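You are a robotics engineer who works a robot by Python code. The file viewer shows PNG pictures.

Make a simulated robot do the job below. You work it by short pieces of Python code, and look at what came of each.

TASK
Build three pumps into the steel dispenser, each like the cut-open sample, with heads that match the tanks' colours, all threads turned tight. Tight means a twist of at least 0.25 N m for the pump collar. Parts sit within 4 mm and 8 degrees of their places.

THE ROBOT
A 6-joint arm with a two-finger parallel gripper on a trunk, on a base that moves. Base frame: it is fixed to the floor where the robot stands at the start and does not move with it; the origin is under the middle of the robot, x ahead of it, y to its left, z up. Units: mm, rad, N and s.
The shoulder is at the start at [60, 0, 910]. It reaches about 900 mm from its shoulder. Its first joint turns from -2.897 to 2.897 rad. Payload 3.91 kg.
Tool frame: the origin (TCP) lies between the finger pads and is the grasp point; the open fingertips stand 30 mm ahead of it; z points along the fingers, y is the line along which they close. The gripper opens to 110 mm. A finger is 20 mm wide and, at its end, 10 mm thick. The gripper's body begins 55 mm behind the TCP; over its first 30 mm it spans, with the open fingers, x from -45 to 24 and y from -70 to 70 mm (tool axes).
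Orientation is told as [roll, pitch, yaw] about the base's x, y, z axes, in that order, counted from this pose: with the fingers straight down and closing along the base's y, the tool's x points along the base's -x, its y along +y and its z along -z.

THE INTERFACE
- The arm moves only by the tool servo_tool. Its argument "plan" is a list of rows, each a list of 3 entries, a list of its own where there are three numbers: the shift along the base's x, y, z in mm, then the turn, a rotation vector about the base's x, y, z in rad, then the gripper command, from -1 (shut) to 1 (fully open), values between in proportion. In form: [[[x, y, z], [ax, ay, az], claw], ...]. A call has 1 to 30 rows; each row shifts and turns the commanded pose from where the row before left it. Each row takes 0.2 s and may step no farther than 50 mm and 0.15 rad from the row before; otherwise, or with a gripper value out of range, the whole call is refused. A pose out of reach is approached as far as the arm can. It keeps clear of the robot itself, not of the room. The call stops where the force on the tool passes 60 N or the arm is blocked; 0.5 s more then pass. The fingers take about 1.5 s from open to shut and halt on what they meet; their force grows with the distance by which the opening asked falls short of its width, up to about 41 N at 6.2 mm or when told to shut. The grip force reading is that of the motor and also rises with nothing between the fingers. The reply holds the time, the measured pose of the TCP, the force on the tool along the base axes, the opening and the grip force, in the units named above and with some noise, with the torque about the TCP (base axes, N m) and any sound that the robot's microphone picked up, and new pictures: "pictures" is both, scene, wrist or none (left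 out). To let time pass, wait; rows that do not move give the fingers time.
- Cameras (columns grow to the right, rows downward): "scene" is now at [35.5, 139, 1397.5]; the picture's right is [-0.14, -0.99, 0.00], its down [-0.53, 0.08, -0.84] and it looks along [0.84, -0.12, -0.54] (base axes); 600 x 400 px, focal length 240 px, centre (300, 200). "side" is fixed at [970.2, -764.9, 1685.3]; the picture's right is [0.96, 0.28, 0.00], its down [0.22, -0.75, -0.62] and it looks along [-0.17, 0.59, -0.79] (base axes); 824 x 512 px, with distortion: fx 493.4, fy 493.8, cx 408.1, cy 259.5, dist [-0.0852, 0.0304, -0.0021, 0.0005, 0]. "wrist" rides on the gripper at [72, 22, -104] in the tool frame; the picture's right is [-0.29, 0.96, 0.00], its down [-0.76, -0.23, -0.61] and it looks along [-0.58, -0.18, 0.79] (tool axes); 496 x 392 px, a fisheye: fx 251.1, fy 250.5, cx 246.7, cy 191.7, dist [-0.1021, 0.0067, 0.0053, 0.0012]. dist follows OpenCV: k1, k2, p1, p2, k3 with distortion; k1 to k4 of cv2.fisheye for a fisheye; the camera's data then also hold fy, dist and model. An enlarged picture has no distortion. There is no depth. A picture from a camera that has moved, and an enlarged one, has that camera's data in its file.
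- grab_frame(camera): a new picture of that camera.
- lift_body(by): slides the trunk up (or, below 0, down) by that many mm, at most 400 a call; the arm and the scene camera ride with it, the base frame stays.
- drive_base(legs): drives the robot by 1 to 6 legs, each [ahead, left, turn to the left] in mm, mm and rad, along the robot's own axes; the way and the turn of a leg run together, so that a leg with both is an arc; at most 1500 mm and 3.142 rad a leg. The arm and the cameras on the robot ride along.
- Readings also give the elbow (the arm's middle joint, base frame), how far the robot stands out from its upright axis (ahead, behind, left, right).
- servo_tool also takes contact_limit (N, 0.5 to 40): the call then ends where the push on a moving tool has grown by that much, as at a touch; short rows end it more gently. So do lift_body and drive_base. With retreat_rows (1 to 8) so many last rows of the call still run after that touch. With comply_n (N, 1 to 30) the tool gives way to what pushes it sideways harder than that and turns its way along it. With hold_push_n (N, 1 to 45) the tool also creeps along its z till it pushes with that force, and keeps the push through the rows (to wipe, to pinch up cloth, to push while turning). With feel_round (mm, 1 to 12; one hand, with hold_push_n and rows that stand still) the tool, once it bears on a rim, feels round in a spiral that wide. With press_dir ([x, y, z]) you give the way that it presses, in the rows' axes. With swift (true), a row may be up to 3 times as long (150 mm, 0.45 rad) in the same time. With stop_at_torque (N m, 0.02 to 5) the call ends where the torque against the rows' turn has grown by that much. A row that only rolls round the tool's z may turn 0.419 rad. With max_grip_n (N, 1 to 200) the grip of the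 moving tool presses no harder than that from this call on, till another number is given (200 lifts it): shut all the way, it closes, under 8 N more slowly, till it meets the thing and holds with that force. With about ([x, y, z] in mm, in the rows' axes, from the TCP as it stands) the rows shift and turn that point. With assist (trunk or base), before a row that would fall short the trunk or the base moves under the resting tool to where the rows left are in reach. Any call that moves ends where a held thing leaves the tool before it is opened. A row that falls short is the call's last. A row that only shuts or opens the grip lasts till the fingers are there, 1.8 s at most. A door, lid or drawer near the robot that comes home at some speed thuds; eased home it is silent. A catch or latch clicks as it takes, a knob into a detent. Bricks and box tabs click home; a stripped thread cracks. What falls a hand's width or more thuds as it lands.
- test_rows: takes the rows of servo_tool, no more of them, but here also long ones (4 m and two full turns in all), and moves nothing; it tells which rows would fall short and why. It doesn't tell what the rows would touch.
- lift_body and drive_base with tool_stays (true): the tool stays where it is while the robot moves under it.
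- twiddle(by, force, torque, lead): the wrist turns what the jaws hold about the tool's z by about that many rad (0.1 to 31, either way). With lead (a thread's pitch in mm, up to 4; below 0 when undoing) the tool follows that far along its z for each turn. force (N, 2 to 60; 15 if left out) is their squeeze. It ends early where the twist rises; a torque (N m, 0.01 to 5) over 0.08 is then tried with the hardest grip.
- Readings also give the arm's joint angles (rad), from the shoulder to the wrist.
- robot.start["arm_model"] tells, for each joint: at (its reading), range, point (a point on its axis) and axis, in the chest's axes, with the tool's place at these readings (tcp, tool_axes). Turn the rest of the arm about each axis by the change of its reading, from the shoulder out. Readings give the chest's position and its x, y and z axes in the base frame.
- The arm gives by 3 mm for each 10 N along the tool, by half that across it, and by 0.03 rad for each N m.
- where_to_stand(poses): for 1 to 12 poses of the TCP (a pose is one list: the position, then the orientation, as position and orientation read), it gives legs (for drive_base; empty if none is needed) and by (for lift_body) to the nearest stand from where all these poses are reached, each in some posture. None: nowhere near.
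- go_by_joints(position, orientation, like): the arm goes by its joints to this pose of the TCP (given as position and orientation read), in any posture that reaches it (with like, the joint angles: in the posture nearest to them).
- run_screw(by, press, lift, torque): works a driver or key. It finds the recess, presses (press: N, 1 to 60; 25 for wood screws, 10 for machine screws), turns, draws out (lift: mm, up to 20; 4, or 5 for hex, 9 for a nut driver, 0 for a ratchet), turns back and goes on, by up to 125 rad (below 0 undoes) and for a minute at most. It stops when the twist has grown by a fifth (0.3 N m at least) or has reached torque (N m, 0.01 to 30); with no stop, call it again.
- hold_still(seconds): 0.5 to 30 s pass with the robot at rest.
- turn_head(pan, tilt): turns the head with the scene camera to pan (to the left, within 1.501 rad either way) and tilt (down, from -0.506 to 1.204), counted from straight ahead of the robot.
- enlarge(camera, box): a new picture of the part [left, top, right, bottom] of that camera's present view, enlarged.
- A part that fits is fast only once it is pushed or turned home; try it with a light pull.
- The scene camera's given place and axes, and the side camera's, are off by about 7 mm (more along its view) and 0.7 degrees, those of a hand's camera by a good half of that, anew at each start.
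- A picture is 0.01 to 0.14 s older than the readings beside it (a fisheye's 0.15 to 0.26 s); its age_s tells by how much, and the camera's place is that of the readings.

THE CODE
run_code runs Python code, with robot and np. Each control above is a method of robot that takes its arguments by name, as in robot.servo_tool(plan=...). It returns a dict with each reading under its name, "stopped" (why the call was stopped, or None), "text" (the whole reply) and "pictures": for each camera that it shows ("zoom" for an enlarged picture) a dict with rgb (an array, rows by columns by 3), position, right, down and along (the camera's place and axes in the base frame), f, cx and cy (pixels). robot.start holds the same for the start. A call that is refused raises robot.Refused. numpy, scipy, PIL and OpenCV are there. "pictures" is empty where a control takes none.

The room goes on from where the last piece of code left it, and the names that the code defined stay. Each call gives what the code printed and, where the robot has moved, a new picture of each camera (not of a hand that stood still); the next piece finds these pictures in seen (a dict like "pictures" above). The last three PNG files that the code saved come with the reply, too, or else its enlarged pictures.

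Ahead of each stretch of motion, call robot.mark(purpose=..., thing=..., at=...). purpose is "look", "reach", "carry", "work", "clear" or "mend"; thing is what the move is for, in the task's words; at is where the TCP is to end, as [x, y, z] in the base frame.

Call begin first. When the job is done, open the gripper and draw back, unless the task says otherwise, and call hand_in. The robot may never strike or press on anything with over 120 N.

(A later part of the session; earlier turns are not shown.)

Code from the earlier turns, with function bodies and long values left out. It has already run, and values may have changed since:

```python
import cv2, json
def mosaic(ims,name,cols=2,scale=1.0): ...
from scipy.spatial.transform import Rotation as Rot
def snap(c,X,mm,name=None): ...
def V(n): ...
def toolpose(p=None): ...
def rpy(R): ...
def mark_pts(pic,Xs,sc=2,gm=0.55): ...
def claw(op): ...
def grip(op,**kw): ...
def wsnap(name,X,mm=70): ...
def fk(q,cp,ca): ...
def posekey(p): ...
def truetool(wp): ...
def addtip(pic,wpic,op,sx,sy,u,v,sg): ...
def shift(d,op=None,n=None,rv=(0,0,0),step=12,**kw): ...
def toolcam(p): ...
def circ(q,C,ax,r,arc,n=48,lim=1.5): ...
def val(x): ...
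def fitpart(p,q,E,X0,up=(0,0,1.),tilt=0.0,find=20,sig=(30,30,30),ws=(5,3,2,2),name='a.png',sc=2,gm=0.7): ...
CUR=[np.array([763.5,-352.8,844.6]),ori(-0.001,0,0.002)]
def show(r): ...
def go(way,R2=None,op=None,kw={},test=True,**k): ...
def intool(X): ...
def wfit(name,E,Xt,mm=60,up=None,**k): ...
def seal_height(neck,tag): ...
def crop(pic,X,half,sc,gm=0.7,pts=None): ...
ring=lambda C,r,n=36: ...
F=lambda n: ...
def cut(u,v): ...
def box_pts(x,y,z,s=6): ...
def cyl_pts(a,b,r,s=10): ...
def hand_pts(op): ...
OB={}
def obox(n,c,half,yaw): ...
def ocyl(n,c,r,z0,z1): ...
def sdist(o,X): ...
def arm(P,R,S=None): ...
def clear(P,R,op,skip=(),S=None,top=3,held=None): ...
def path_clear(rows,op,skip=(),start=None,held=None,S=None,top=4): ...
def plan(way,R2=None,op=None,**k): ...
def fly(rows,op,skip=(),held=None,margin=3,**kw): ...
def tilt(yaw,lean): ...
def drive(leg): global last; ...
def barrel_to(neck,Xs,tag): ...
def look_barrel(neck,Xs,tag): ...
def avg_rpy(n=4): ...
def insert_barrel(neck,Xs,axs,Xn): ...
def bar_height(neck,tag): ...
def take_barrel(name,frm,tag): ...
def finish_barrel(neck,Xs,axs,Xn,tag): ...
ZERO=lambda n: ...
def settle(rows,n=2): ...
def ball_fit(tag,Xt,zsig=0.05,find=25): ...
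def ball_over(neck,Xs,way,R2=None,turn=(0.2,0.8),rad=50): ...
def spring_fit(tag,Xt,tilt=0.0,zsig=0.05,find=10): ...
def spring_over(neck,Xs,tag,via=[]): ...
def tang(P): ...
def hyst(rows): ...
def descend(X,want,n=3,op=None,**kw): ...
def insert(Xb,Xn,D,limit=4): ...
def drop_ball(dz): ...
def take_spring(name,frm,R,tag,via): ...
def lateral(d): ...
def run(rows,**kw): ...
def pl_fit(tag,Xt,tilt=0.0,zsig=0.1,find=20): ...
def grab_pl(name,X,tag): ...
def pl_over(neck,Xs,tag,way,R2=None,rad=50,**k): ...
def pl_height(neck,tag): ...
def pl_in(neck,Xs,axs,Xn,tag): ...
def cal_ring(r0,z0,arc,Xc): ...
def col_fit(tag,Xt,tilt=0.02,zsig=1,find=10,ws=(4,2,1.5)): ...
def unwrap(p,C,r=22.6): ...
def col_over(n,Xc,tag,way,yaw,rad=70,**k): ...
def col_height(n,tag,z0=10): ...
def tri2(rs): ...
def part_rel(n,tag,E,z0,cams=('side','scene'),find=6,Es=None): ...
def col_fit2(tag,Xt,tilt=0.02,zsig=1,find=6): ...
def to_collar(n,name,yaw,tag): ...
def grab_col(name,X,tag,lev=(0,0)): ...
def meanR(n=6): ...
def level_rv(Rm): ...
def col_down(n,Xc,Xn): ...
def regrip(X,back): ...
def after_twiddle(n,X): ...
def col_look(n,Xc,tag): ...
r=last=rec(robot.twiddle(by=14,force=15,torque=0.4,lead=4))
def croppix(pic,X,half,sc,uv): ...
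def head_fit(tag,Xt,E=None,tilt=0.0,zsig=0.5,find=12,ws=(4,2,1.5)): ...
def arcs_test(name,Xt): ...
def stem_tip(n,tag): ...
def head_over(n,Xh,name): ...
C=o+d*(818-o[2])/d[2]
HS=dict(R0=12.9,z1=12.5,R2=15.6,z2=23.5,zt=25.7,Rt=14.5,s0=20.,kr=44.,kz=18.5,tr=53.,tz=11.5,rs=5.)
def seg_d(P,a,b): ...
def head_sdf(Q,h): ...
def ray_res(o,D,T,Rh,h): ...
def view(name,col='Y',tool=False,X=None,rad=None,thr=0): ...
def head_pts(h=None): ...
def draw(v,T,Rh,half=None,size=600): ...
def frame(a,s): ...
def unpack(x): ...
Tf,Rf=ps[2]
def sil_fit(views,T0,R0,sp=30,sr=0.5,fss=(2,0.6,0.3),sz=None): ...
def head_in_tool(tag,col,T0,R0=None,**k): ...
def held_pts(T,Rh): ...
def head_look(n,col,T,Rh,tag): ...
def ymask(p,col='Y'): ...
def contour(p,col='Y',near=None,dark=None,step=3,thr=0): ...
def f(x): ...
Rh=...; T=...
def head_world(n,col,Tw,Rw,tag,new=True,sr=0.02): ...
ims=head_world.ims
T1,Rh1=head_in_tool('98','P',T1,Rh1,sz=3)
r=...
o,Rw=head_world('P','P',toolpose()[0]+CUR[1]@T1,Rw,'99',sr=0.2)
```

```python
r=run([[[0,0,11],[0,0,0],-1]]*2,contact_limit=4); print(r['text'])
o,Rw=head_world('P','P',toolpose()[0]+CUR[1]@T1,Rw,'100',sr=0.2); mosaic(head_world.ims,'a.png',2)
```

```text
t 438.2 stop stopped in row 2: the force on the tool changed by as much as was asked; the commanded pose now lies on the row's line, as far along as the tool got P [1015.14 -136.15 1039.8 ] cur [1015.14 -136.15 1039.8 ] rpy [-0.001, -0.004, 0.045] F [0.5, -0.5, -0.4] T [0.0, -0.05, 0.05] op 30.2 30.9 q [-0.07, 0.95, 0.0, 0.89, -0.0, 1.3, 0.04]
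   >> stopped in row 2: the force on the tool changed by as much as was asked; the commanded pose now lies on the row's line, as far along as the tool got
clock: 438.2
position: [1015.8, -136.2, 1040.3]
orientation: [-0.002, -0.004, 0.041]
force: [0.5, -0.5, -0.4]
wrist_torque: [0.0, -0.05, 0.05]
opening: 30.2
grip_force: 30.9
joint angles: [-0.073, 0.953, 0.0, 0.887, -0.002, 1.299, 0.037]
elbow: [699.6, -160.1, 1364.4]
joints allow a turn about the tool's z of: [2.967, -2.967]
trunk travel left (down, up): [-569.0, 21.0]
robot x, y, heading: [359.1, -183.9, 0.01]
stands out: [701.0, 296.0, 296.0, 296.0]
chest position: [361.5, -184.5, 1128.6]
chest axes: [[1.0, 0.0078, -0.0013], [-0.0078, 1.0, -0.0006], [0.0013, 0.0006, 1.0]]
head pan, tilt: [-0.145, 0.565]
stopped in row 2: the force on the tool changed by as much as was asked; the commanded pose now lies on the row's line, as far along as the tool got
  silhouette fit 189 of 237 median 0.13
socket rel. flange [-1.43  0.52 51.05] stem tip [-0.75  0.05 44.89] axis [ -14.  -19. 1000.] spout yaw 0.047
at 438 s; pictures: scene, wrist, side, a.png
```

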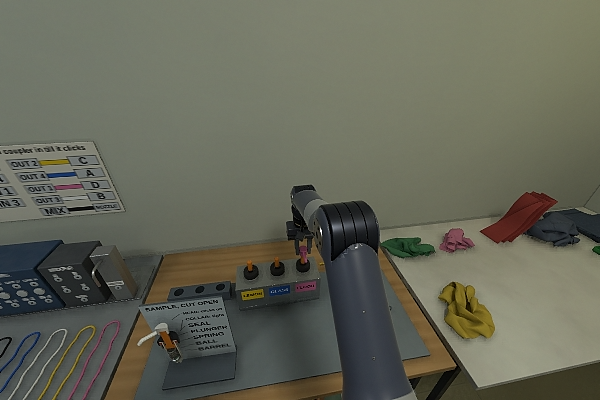

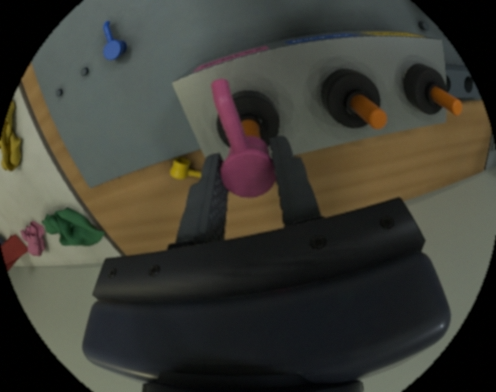

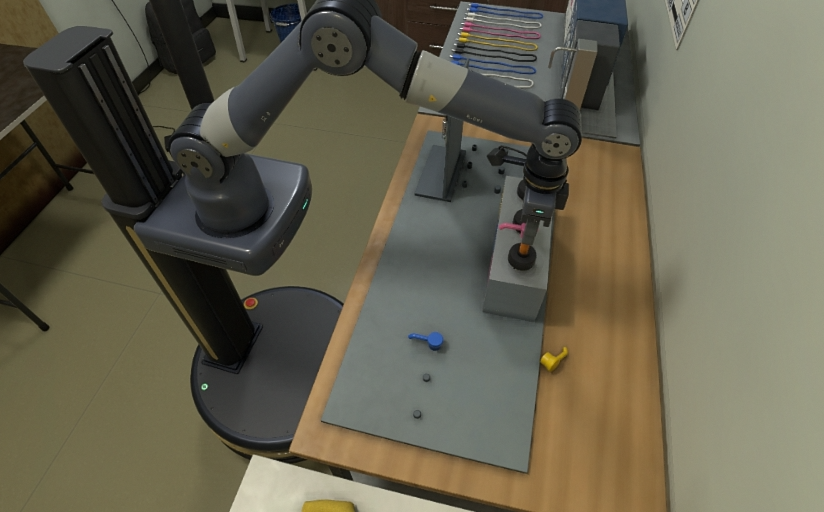

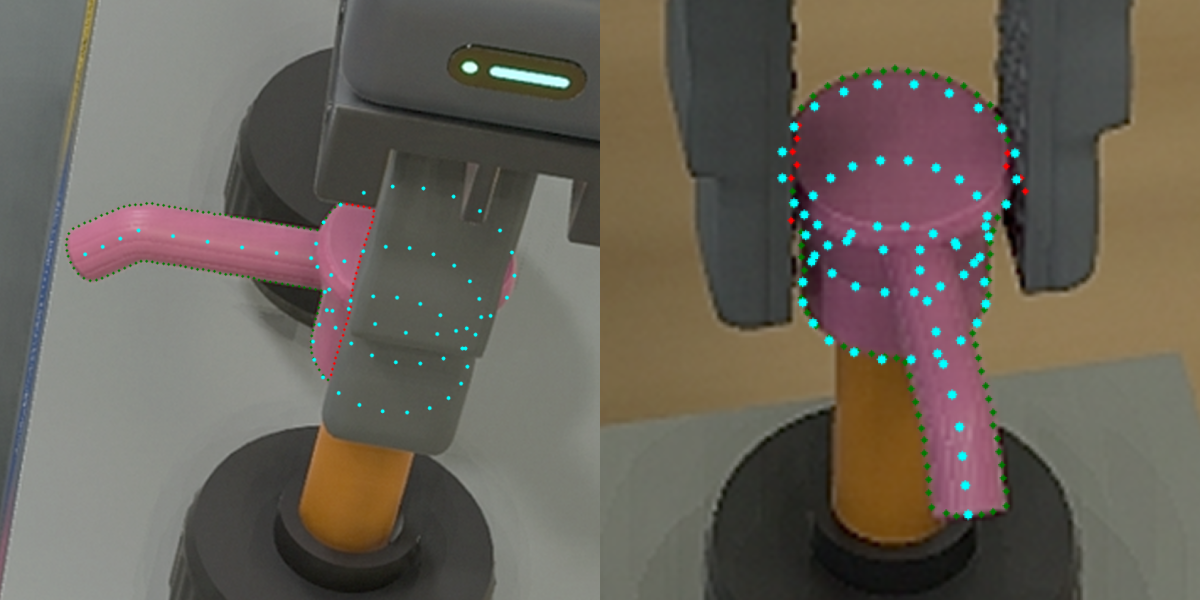

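```python
r=run([[[0,0,-10],[0,0,0],-1],[[0,0,-8],[0,0,0],-1]],contact_limit=4)
robot.mark(purpose='clear',thing='pink head',at=(CUR[0]+[0,0,45]).tolist())
run([[[0,0,0],[0,0,0],claw(44)]]*2,max_grip_n=200)
o,Rw=head_world('P','P',V('neckP')+[-0.7,0,7.4+33],Rw,'101',sr=0.2); ims=head_world.ims
ocyl('headonP',V('neckP'),16.5,985,1014.5); OB['spoutP']=('b',V('neckP')+[-34,-1.7,7.4+50],np.array([22.,6,9]),0.05)
snap('side',C,80,'s101y'); snap('scene',C,80,'c101y')
vs=[view('s92',X=C,rad=90),view('s101y',X=C,rad=90)]
try: vs.append(view('c101y',X=C,rad=60))
except ValueError: vs.append(view('c92',X=C,rad=60))
Tf,Rf=sil_fit(vs,Tf,Rf); print(Tf,Rf[:,2],Rf[:,0],'azimuth',np.arctan2(Rf[1,2],Rf[0,2]),'lowest',(Tf+head_pts()@Rf.T)[:60,2].min(),(Tf+head_pts()@Rf.T)[60:,2].min()-HS['rs'])
mosaic(ims+[draw(v,Tf,Rf) for v in vs],'a.png',3)
for uv in [(352,20),(313,450),(272,880)]:
    o_,d_=croppix('s92',C,200,2.25,uv); print('mat edge',o_+d_*(808.2-o_[2])/d_[2])
```

```text
t 439.7 stop stopped in row 2: the force on the tool changed by as much as was asked; the commanded pose now lies on the row's line, as far along as the tool got P [1014.14 -137.56 1023.52] cur [1014.14 -137.56 1023.52] rpy [-0.001, -0.003, 0.047] F [1.7, 0.2, 0.1] T [0.04, -0.05, -0.01] op 30.2 31.0 q [-0.07, 0.97, 0.0, 0.91, 0.0, 1.26, 0.04]
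   >> stopped in row 2: the force on the tool changed by as much as was asked; the commanded pose now lies on the row's line, as far along as the tool got
t 440.5 stop None P [1013.81 -137.14 1023.74] cur [1014.14 -137.56 1023.52] rpy [-0.001, -0.002, 0.047] F [0.5, 0.2, 0.4] T [0.02, -0.03, -0.01] op 44.1 0.0 q [-0.07, 0.97, 0.0, 0.91, 0.0, 1.26, 0.04]
   >> mean force: [-0.18, -0.07, 0.22]
  silhouette fit 205 of 250 median 0.13
socket rel. flange [-0.5   0.23 33.19] stem tip [-0.75  0.05 44.89] axis [   1.  -18. 1000.] spout yaw 0.05
  silhouette fit 299 of 361 median 0.14
[1102.56 -266.26  814.74] [ 0.83 -0.55  0.08] [ 0.56  0.81 -0.19] azimuth -0.584609998339087 lowest 801.0470067079829 801.2866395789531
mat edge [1093.41 -194.24  808.2 ]
mat edge [1096.41 -270.63  808.2 ]
mat edge [1098.87 -340.49  808.2 ]
at 441 s; pictures: scene, wrist, side, a.png
```

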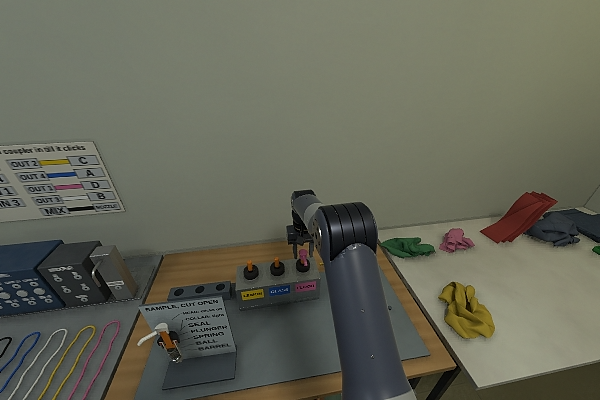

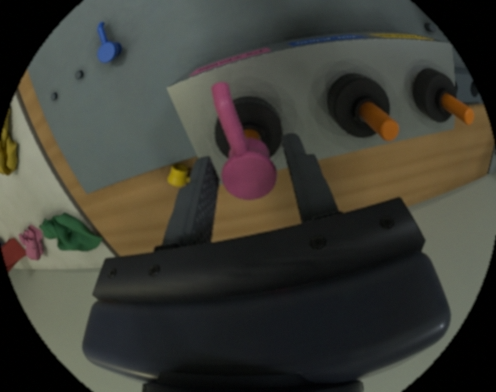

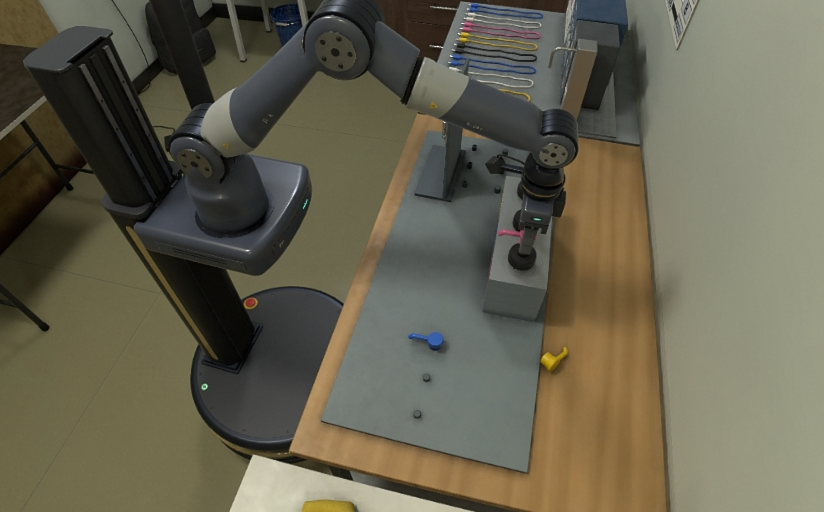

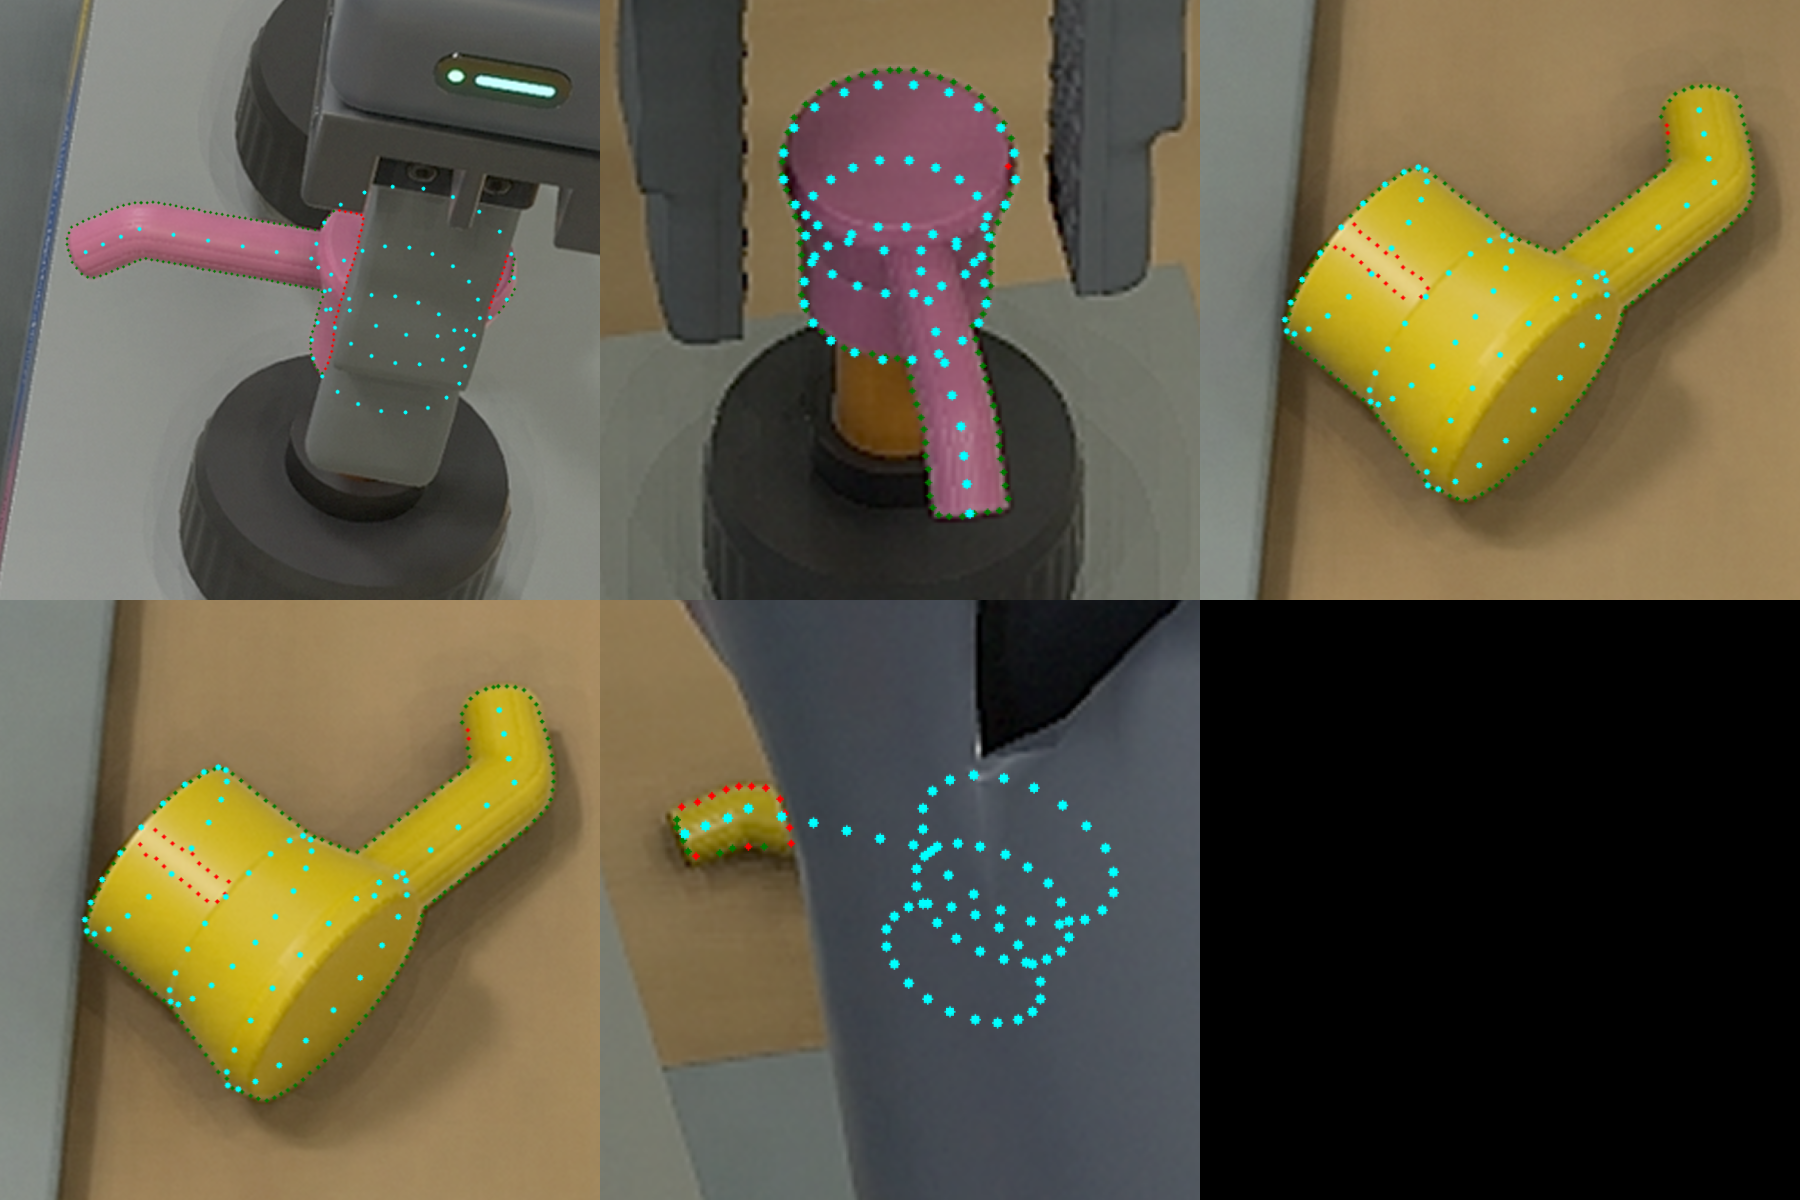

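```python
vs=[view('s92',X=C,rad=90),view('c92',X=C,rad=60),view('c101y',X=C,rad=60)]
Tf,Rf=sil_fit(vs,Tf,Rf); print(Tf,Rf[:,2],Rf[:,0],'azimuth',np.arctan2(Rf[1,2],Rf[0,2]),'lowest',(Tf+head_pts()@Rf.T)[:60,2].min(),(Tf+head_pts()@Rf.T)[60:,2].min()-HS['rs'])
az=np.arctan2(Rf[1,2],Rf[0,2]); el=0.11
a=np.array([np.cos(az)*np.cos(el),np.sin(az)*np.cos(el),np.sin(el)]); wq=np.array([0,0,1.])-a*a[2]; wq/=np.linalg.norm(wq)
RB=np.stack([np.cross(-a,-wq),-a,-wq],1); print(rpy(RB))
Mh=Tf+13.5*Rf[:,2]; wantB=np.array([0,0,30.]); GB=Mh-RB@wantB
hp=hand_pts(38)['finger']; Wp=GB+hp@RB.T; print('grasp',GB,'lowest finger point',Wp[:,2].min(),'over the mat',Wp[Wp[:,0]<1098][:,2].min(),clear(GB,RB,38),arm(GB,RB)[2])
ocyl('yl',Mh,17,800,832)
H=GB-RB[:,2]*32; P=CUR[0].copy()
robot.mark(purpose='mend',thing='yellow head',at=GB.tolist())
rows=settle(plan([P+[0,0,52],np.r_[1075,-262,P[2]+42],H-RB[:,2]*50,H],RB,op=38,op_at=0.3,rad=45,v0=14,turn=(0.1,0.8)),2)
print(len(rows),path_clear(rows,44,['yl']))
fly(rows,44,skip=['yl','stemP'])
Tt=intool(Tf); Rt=CUR[1].T@Rf
Tt,Rt=head_in_tool('102','Y',Tt,Rt,sz=1.0); mosaic([head_in_tool.im],'a.png',1)
print('middle in tool',Tt+13.5*Rt[:,2])
```

```text
silhouette fit 193 of 263 median 0.22
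[1102.86 -265.13  812.54] [ 0.83 -0.55  0.09] [ 0.56  0.81 -0.18] azimuth -0.5871988909548738 lowest 799.0846347214097 799.6309462427864
[-0.11  0.    0.98]
grasp [1111.3  -270.76  843.6 ] lowest finger point 809.2086646930535 over the mat 809.2086646930535 [(26.6, 'body', 'disp'), (46.4, 'wrist', 'disp'), (52.5, 'finger', 'disp')] 679.7599516126578
13 [(4.4, 'finger', 'headonP', 0), (12.0, 'finger', 'stemP', 0), (14.9, 'finger', 'spoutP', 0), (26.6, 'body', 'disp', 10)]
clearance [(4.4, 'finger', 'headonP', 0), (14.9, 'finger', 'spoutP', 0), (26.6, 'body', 'disp', 10), (45.3, 'finger', 'collarP', 0)]
t 443.4 stop None P [1108.68 -268.09  873.98] cur [1108.38 -268.81  875.41] rpy [-0.108, -0.001, 0.982] F [0.9, 0.7, 0.1] T [-0.01, 0.0, -0.01] op 37.9 0.0 q [0.12, 1.45, 0.0, 0.4, -0.05, 1.19, -1.07]
   >> mean force: [0.37, -0.31, -0.37]
  silhouette fit 184 of 223 median 0.07
socket centre in tool [ 1.41 13.22 60.45] expected [-0.   13.5  61.76] axis [   0. -999.  -34.] spout [-981.   -7.  196.]
middle in tool [ 1.42 -0.27 59.98]
at 443 s; pictures: scene, wrist, side, a.png
```

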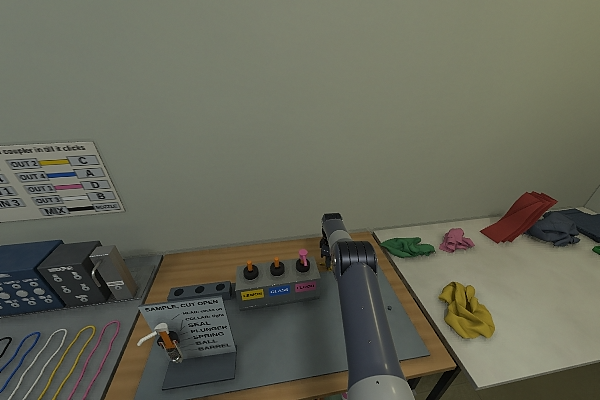

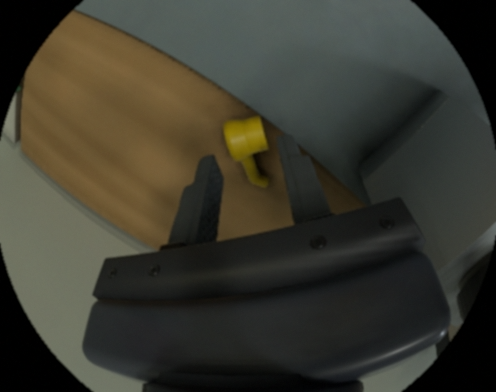

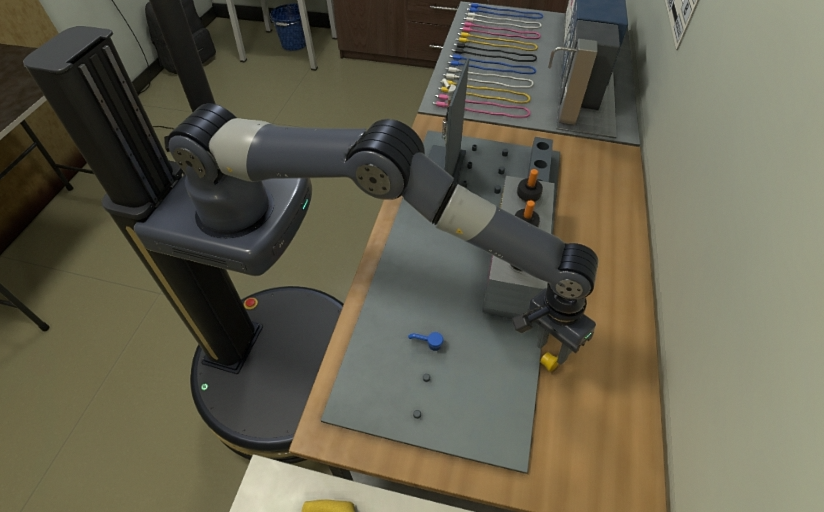

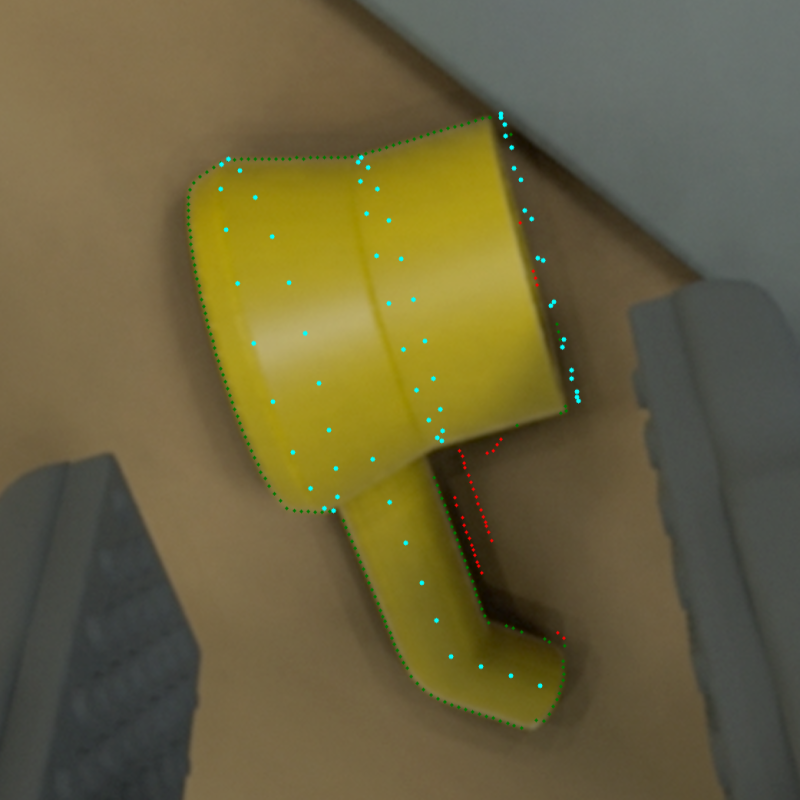

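```python
def lying(azim,Txy,z=808.2+12.7,el=0.138,droop=0.195):
    a=np.array([np.cos(azim)*np.cos(el),np.sin(azim)*np.cos(el),np.sin(el)]); w=np.array([0,0,1.])-a*a[2]; w/=np.linalg.norm(w); s0=np.cross(w,a)
    return np.r_[Txy,z],frame(a,s0*np.cos(droop)-w*np.sin(droop))
def graspD(T,Rh,e=np.radians(42),u1=11.5,h=9.5):
    a=Rh[:,2]; w=np.array([0,0,1.])-a*a[2]; w/=np.linalg.norm(w)
    z=-(np.sin(e)*a+np.cos(e)*w); x=np.cos(e)*a-np.sin(e)*w; R=np.stack([x,np.cross(z,x),z],1)
    return T+u1*a-R@[10,0,31.4-h/np.cos(e)],R
Rfin=frame([0,0,1],[-np.cos(0.05),-np.sin(0.05),0]); Tfin=V('neckY')+[0,0,7.4+33.2]
for azim,xy in [(-2.7,(1025,-340)),(-2.4,(1030,-320)),(-2.2,(1030,-310))]:
    Tl,Rl=lying(azim,xy); GD,RD=graspD(Tl,Rl); allp=GD+np.vstack(list(hand_pts(40).values()))@RD.T
    Tt_=RD.T@(Tl-GD); Rt_=RD.T@Rl; RF=Rfin@Rt_.T; GF=Tfin-RF@Tt_
    print(azim,'grasp',GD,rpy(RD),'low',allp[:,2].min().round(1),'cam low',(GD+hand_pts(40)['cam']@RD.T)[:,2].min().round(1),clear(GD,RD,40,skip=['yl']))
    print('   final',GF,rpy(RF),RF[:,2],clear(GF,RF,40,skip=['stemY','yl'],top=4),arm(GF,RF)[2],arm(GF+[0,0,30],RF)[2],'turn',np.linalg.norm(Rot.from_matrix(RF@RD.T).as_rotvec()).round(2))
    rv1=Rot.from_matrix(RD@CUR[1].T).as_rotvec(); rv2=Rot.from_matrix(RF@RD.T).as_rotvec()
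    print('   ',robot.test_rows(plan=[[(GD-CUR[0]).tolist(),rv1.tolist(),0],[[0,0,120],[0,0,0],0],[(GF+[0,0,40]-GD-[0,0,120]).tolist(),rv2.tolist(),0],[[0,0,-55],[0,0,0],0]])['text'])
```

```text
-2.7 grasp [1012.75 -345.79  843.5 ] [ 0.   -0.6   0.44] low 811.9 cam low 863.6 [(43.9, 'cam', 'pegP'), (56.4, 'cam', 'headB'), (56.7, 'cam', 'pegY')]
   final [1010.88   33.19 1003.21] [ 0.    0.84 -1.33] [-0.18  0.72 -0.67] [(14.9, 'body', 'stemB'), (16.6, 'finger', 'collarY'), (21.1, 'finger', 'neckY'), (33.2, 'finger', 'stemB')] 629.8465724106272 631.0818860273042 turn 2.14
    every row is in reach
-2.4 grasp [1020.01 -329.15  843.5 ] [ 0.   -0.6   0.74] low 811.9 cam low 863.6 [(44.0, 'cam', 'pegP'), (53.1, 'cam', 'pegY'), (63.2, 'body', 'headB')]
   final [1010.88   33.19 1003.21] [ 0.    0.84 -1.33] [-0.18  0.72 -0.67] [(14.9, 'body', 'stemB'), (16.6, 'finger', 'collarY'), (21.1, 'finger', 'neckY'), (33.2, 'finger', 'stemB')] 629.8465724106271 631.081886027304 turn 2.35
    every row is in reach
-2.2 grasp [1022.03 -320.95  843.5 ] [ 0.   -0.6   0.94] low 811.9 cam low 863.6 [(50.7, 'cam', 'pegP'), (55.7, 'cam', 'pegY'), (67.1, 'body', 'headB')]
   final [1010.88   33.19 1003.21] [ 0.    0.84 -1.33] [-0.18  0.72 -0.67] [(14.9, 'body', 'stemB'), (16.6, 'finger', 'collarY'), (21.1, 'finger', 'neckY'), (33.2, 'finger', 'stemB')] 629.8465724106271 631.081886027304 turn 2.49
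    every row is in reach
at 443 s; pictures: scene, wrist, side
```

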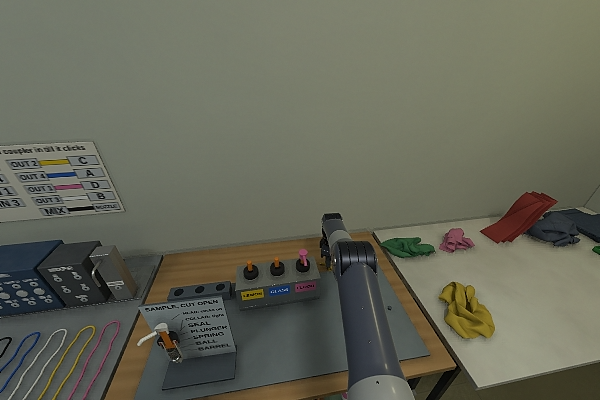

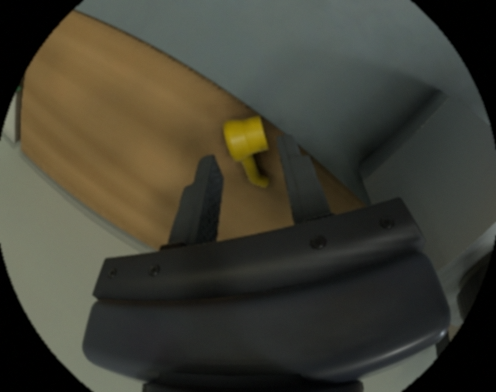

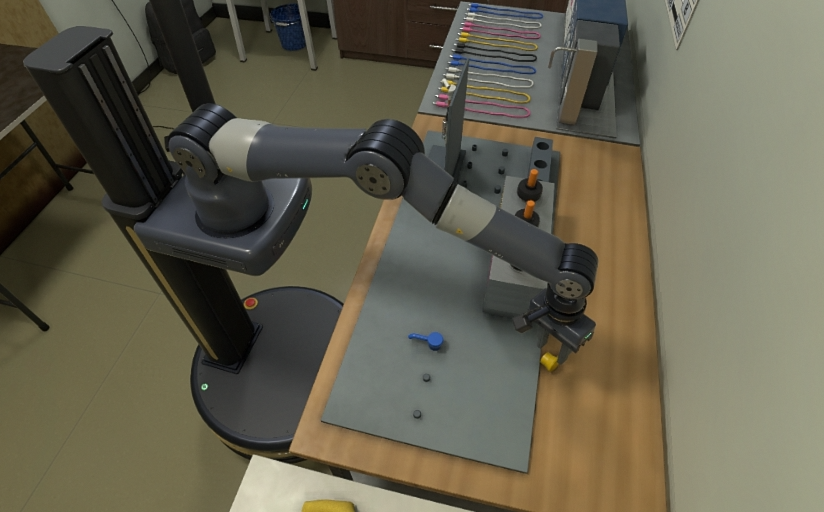

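```python
d=CUR[1]@(np.array([1.4,-0.6,60.])-[0,0,31.]); print(d)
r=run([[(d*w).tolist(),[0,0,0],claw(38)] for w in (0.45,0.4,0.15)],contact_limit=5)
assert not r['stopped']
grip(0,max_grip_n=18); print(last['opening'])
Tb,Rb=head_in_tool('103','Y',Tt-[1.4,-0.6,29.],Rt,sz=1.0); mosaic([head_in_tool.im],'a.png',1)
```

```text
[  2.37  -3.26 -28.76]
t 445.0 stop None P [1110.96 -272.    845.69] cur [1110.75 -272.07  846.65] rpy [-0.11, -0.001, 0.983] F [-0.2, -0.3, -0.4] T [-0.02, -0.02, 0.0] op 37.9 0.0 q [0.12, 1.52, 0.0, 0.34, -0.05, 1.18, -1.08]
t 446.3 stop None P [1111.31 -271.86  845.75] cur [1110.75 -272.07  846.65] rpy [-0.111, 0.0, 0.983] F [0.3, 0.0, -0.1] T [-0.02, 0.02, 0.0] op 25.6 14.9 q [0.12, 1.52, 0.0, 0.34, -0.05, 1.18, -1.08]
   >> mean force: [-0.08, 0.03, 0.01]
25.6
  silhouette fit 174 of 243 median 0.08
socket centre in tool [-0.04 13.88 31.47] expected [ 0.01 13.82 31.45] axis [ -17. -999.  -49.] spout [-982.    8.  188.]
at 446 s; pictures: scene, wrist, side, a.png
```

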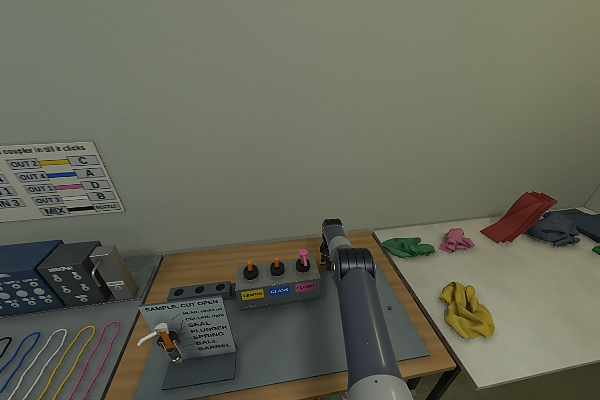

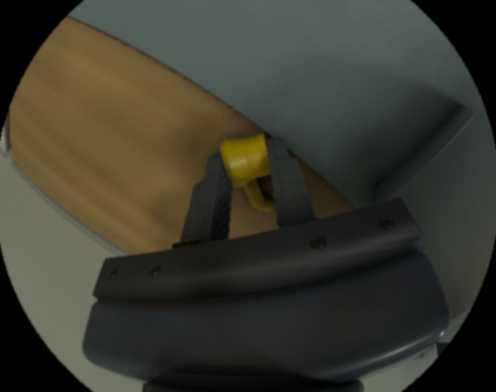

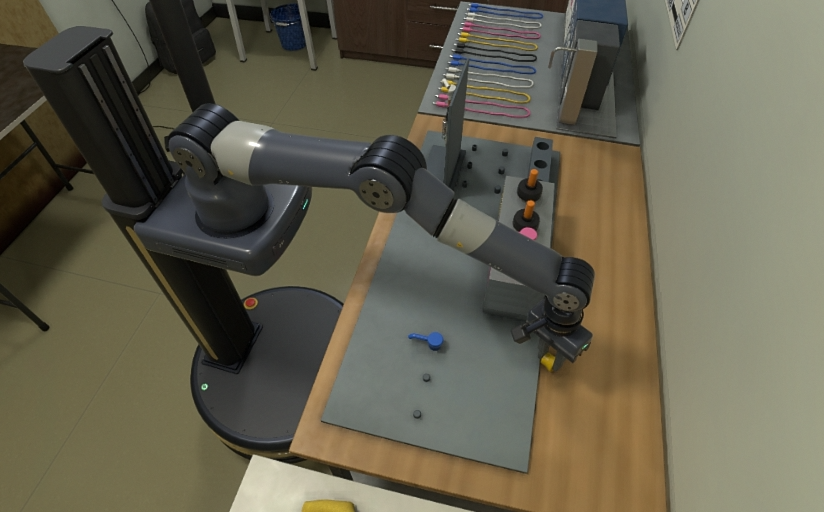

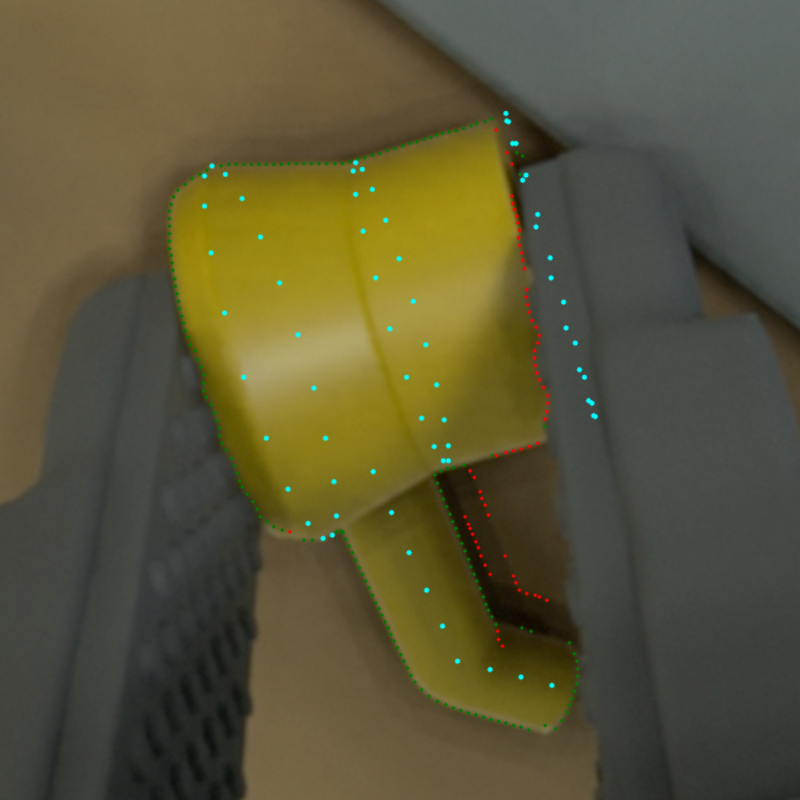

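```python
OB.pop('yl'); dz=-2.5-az; R2=Rot.from_rotvec([0,0,dz]).as_matrix()@CUR[1]
G2=np.r_[(np.array([1028,-330,0])-R2@Tb)[:2],CUR[0][2]+8.7]; P=CUR[0].copy()
robot.mark(purpose='mend',thing='yellow head',at=G2.tolist())
rows=plan([P+[-2,-2,26],np.r_[G2[:2],P[2]+26],G2+[0,0,6]],R2,rad=14,v0=8,v1=8,turn=(0.1,0.9))
print(len(rows)); fly(rows,26,held=held_pts(Tb,Rb))
assert not last['stopped']
r=run([[[0,0,-8],[0,0,0],-1]],contact_limit=3)
Tb2,Rb2=head_in_tool('104','Y',Tb,Rb,sz=1.0); mosaic([head_in_tool.im],'a.png',1)
```

```text
16
clearance [(27.9, 'body', 'disp', 1), (35.2, 'cam', 'disp', 15), (53.8, 'wrist', 'disp', 0), (55.3, 'cam', 'collarP', 13)]
t 450.1 stop None P [1019.58 -334.94  861.38] cur [1019.69 -336.16  861.35] rpy [-0.119, -0.001, -0.926] F [0.6, 0.3, 0.1] T [0.02, -0.01, -0.01] op 25.6 15.1 q [0.22, 1.34, 0.0, 0.7, -0.1, 1.18, 0.75]
t 451.2 stop stopped in row 1: the force on the tool changed by as much as was asked; the commanded pose now lies on the row's line, as far along as the tool got P [1020.9  -334.88  854.63] cur [1020.9  -334.88  854.63] rpy [-0.121, 0.001, -0.924] F [-0.5, 0.3, 0.0] T [-0.01, -0.01, -0.02] op 25.6 14.8 q [0.22, 1.35, 0.0, 0.7, -0.1, 1.18, 0.75]
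   >> stopped in row 1: the force on the tool changed by as much as was asked; the commanded pose now lies on the row's line, as far along as the tool got
  silhouette fit 114 of 185 median 0.2
socket centre in tool [-3.34 12.07 37.62] expected [-0.04 13.88 31.47] axis [ -36. -998.  -55.] spout [-987.   27.  157.]
at 451 s; pictures: scene, wrist, side, a.png
```

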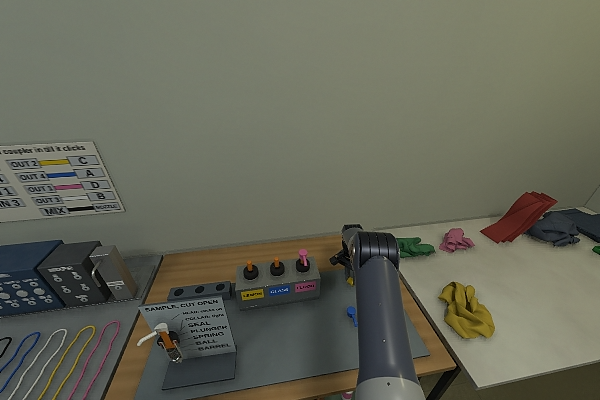

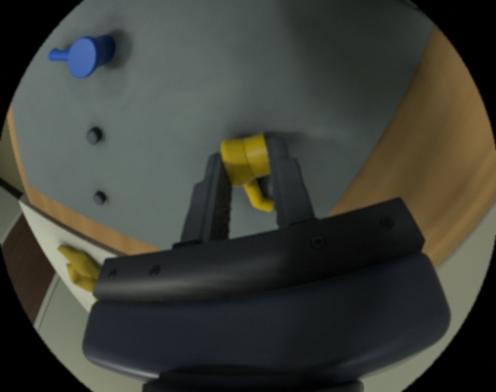

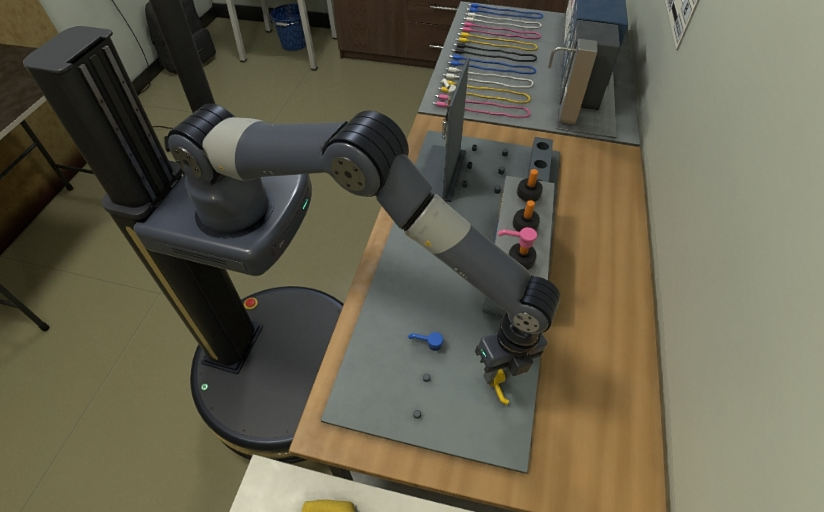

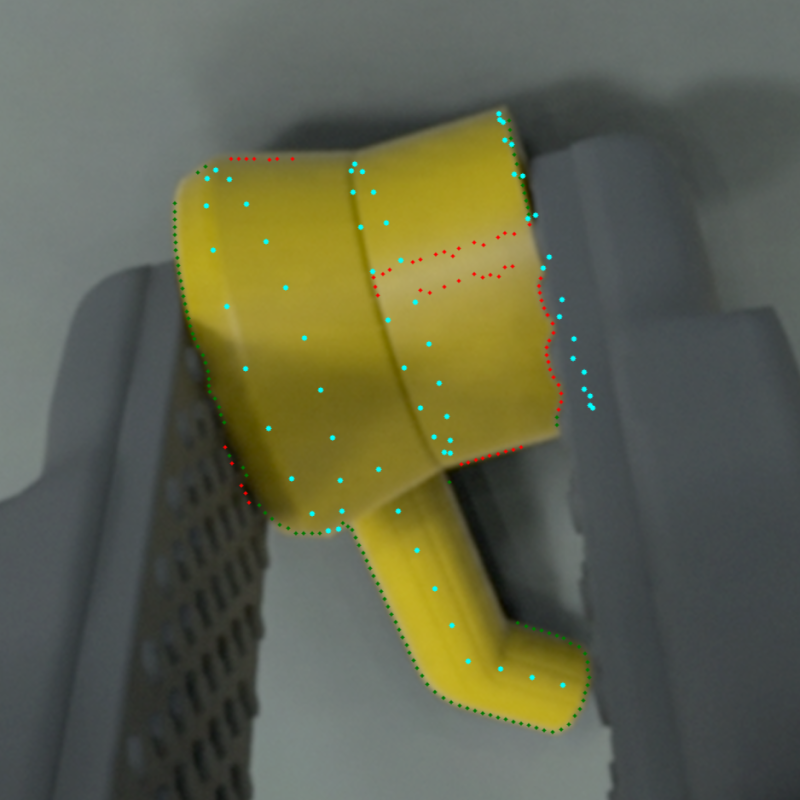

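```python
run([[[0,0,0],[0,0,0],claw(40)]]*2,max_grip_n=200)
Tl0,Rl0=lying(-2.5,(CUR[0]+CUR[1]@Tb)[:2])
snap('side',Tl0+[0,-15,0],80,'s105'); snap('scene',Tl0+[0,-15,0],80,'c105')
Tt,Rt=head_in_tool('105','Y',Tb,Rb,sz=0.1); i0=head_in_tool.im
Rm=meanR(); Tw=CUR[0]+Rm@Tt; Rw=Rm@Rt; azim=np.arctan2(Rw[1,2],Rw[0,2]); print(Tw,Rw[:,2],Rw[:,0],azim)
assert abs(azim+2.5)<0.15 and np.linalg.norm(Tw-Tl0)<6
Tl,Rl=lying(azim,Tw[:2]); GD,RD=graspD(Tl,Rl); H=GD-RD[:,2]*36
rv=level_rv(Rm)
CUR[1]=Rm; P=CUR[0].copy()
ocyl('yl',Tl+14*Rl[:,2],21,808,840)
rows=settle(plan([P+[0,0,32],H+[0,0,12],H],RD,op=40,rad=12,v0=12,turn=(0.3,0.95)),2)
print(len(rows),path_clear(rows[3:],40,[]) if False else '',path_clear(rows,40,['yl']))
robot.mark(purpose='mend',thing='yellow head',at=GD.tolist())
# the fingertips' height over the way
Pp,Rp=CUR[0].copy(),CUR[1].copy(); low=[]
for d_,rv_,_ in rows:
    Pp=Pp+d_; Rp=Rot.from_rotvec(rv_).as_matrix()@Rp; fp=Pp+hand_pts(40)['finger']@Rp.T; low.append(round(float(head_sdf((fp-Tl)@Rl,HS).min()),1))
print(low); assert min(low)>4
fly(rows,40,skip=['yl'])
Tt,Rt=head_in_tool('106','Y',intool(Tl),CUR[1].T@Rl,sz=1); mosaic([i0,head_in_tool.im],'a.png')
print('expected axis',CUR[1].T@Rl[:,2],'spout',CUR[1].T@Rl[:,0])
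```

```text
t 452.2 stop None P [1020.88 -336.22  854.8 ] cur [1020.9  -334.88  854.63] rpy [-0.109, -0.001, -0.928] F [-0.4, 1.1, -0.6] T [0.0, 0.01, 0.01] op 40.3 0.0 q [0.23, 1.34, 0.0, 0.71, -0.09, 1.16, 0.75]
   >> mean force: [-0.11, 0.02, -0.14]
  silhouette fit 115 of 136 median 0.07
socket centre in tool [-0.68 13.73 31.5 ] expected [-0.04 13.88 31.47] axis [ -20. -999.  -36.] spout [-979.   12.  202.]
[1029.53 -329.33  821.83] [-0.78 -0.61  0.14] [ 0.58 -0.79 -0.2 ] -2.479191400927155
16  [(35.5, 'cam', 'disp', 0), (56.9, 'cam', 'collarP', 0), (60.5, 'cam', 'neckP', 0), (73.8, 'cam', 'pegY', 13)]
[7.4, 10.1, 11.1, 12.7, 14.5, 15.9, 17.0, 17.7, 18.4, 19.1, 18.8, 17.0, 14.8, 11.1, 11.1, 11.1]
clearance [(35.5, 'cam', 'disp', 0), (56.9, 'cam', 'collarP', 0), (60.5, 'cam', 'neckP', 0), (73.8, 'cam', 'pegY', 13)]
t 456.0 stop None P [1001.77 -349.94  874.12] cur [1002.93 -350.07  873.32] rpy [0.0, -0.594, 0.662] F [0.0, -0.1, -0.7] T [0.03, -0.02, -0.04] op 40.3 0.0 q [0.46, 1.17, 0.0, 1.17, 0.87, 0.72, -1.76]
   >> mean force: [-0.08, 0.28, -0.18]
  silhouette fit 181 of 241 median 0.13
socket centre in tool [ 0.97  0.17 62.51] expected [ 1.45 -0.   62.31] axis [ 757.    5. -654.] spout [ 121. -984.  132.]
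expected axis [ 0.74  0.   -0.67] spout [ 0.13 -0.98  0.14]
at 456 s; pictures: scene, wrist, side, a.png
```

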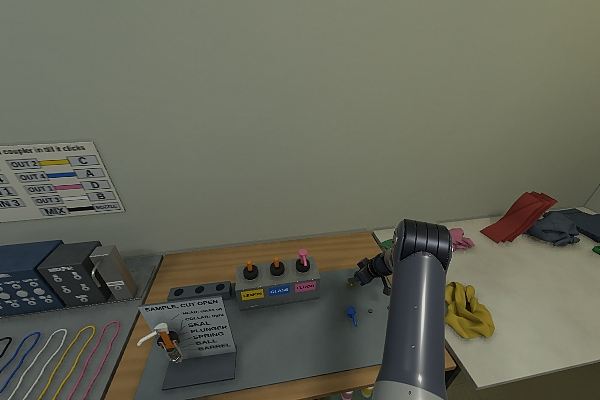

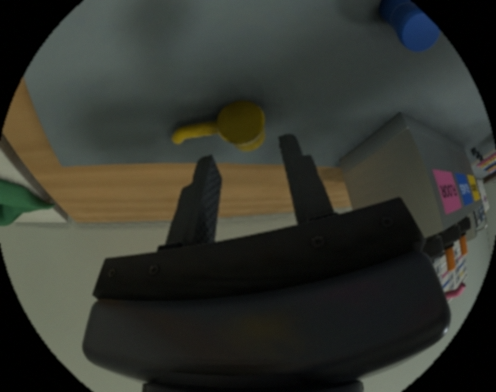

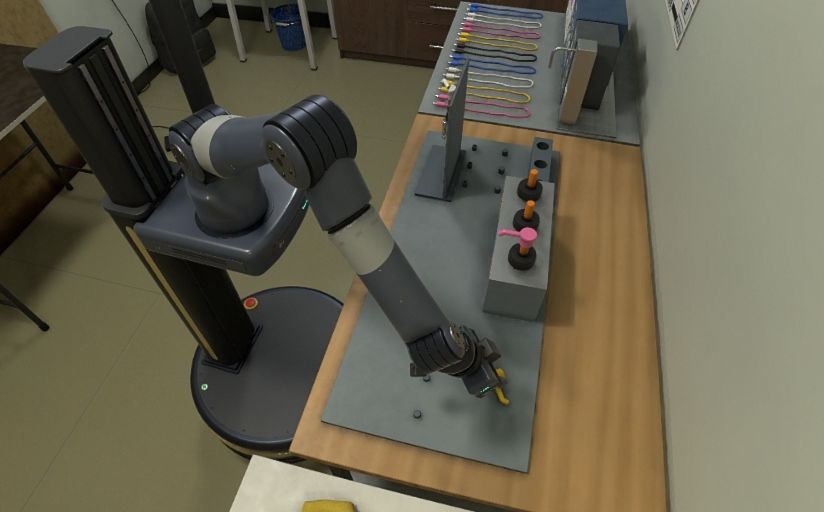

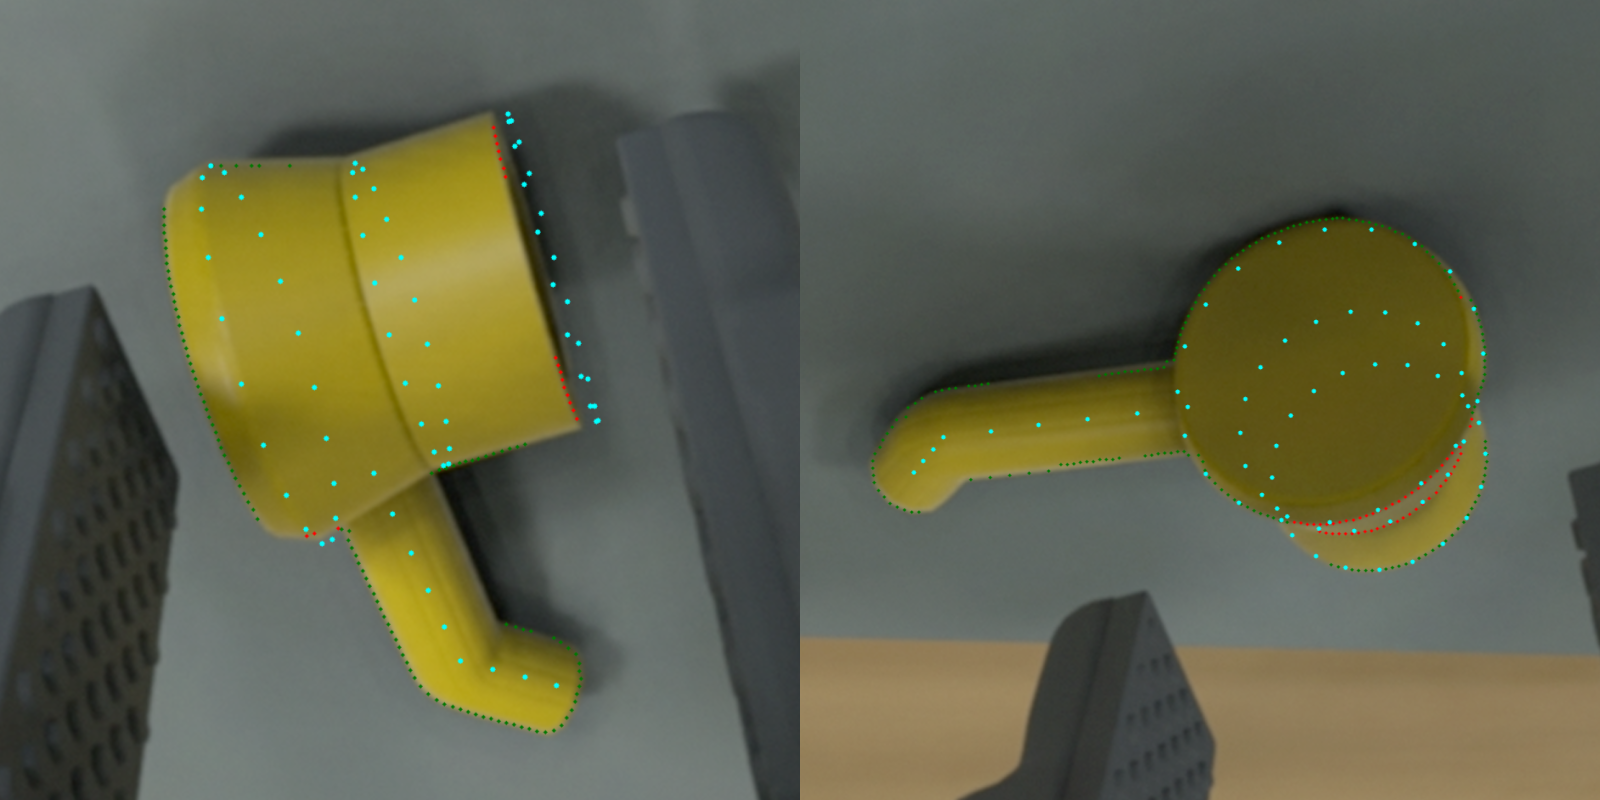

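```python
d=CUR[1]@(np.array([1.1,0.15,62.45])-[1.0,0,26.7]); print(d)
r=run([[(d*w).tolist(),[0,0,0],claw(40)] for w in (0.45,0.4,0.15)],contact_limit=5)
assert not r['stopped']
Td,Rd=head_in_tool('107','Y',[1.0,0,26.7],Rt,sz=1); i0=head_in_tool.im
assert np.linalg.norm(Td-[1,0,26.7])<2.5
grip(0,max_grip_n=20); print(last['opening'])
Td,Rd=head_in_tool('108','Y',Td,Rd,sz=1); snap('side',Tl,70,'s108'); mosaic([i0,head_in_tool.im],'a.png'); mosaic([crop('s108',Tl,200,2)],'b.png',1)
```

```text
[ 15.64  12.39 -29.66]
t 457.8 stop None P [1016.34 -337.55  844.51] cur [1018.58 -337.68  843.66] rpy [0.0, -0.592, 0.662] F [0.7, -1.0, -0.7] T [-0.01, -0.02, -0.01] op 40.3 0.1 q [0.42, 1.25, 0.0, 1.1, 0.89, 0.69, -1.75]
  silhouette fit 143 of 168 median 0.24
socket centre in tool [ 3.16 -1.16 34.91] expected [ 1.   0.  26.7] axis [ 610.   16. -792.] spout [ 130. -988.   81.]
Traceback (most recent call last):
  File "code123", line 5, in <module>
    assert np.linalg.norm(Td-[1,0,26.7])<2.5
           ^^^^^^^^^^^^^^^^^^^^^^^^^^^^^^^^^
AssertionError
at 458 s; pictures: scene, wrist, side, 1536_zoom.png
```

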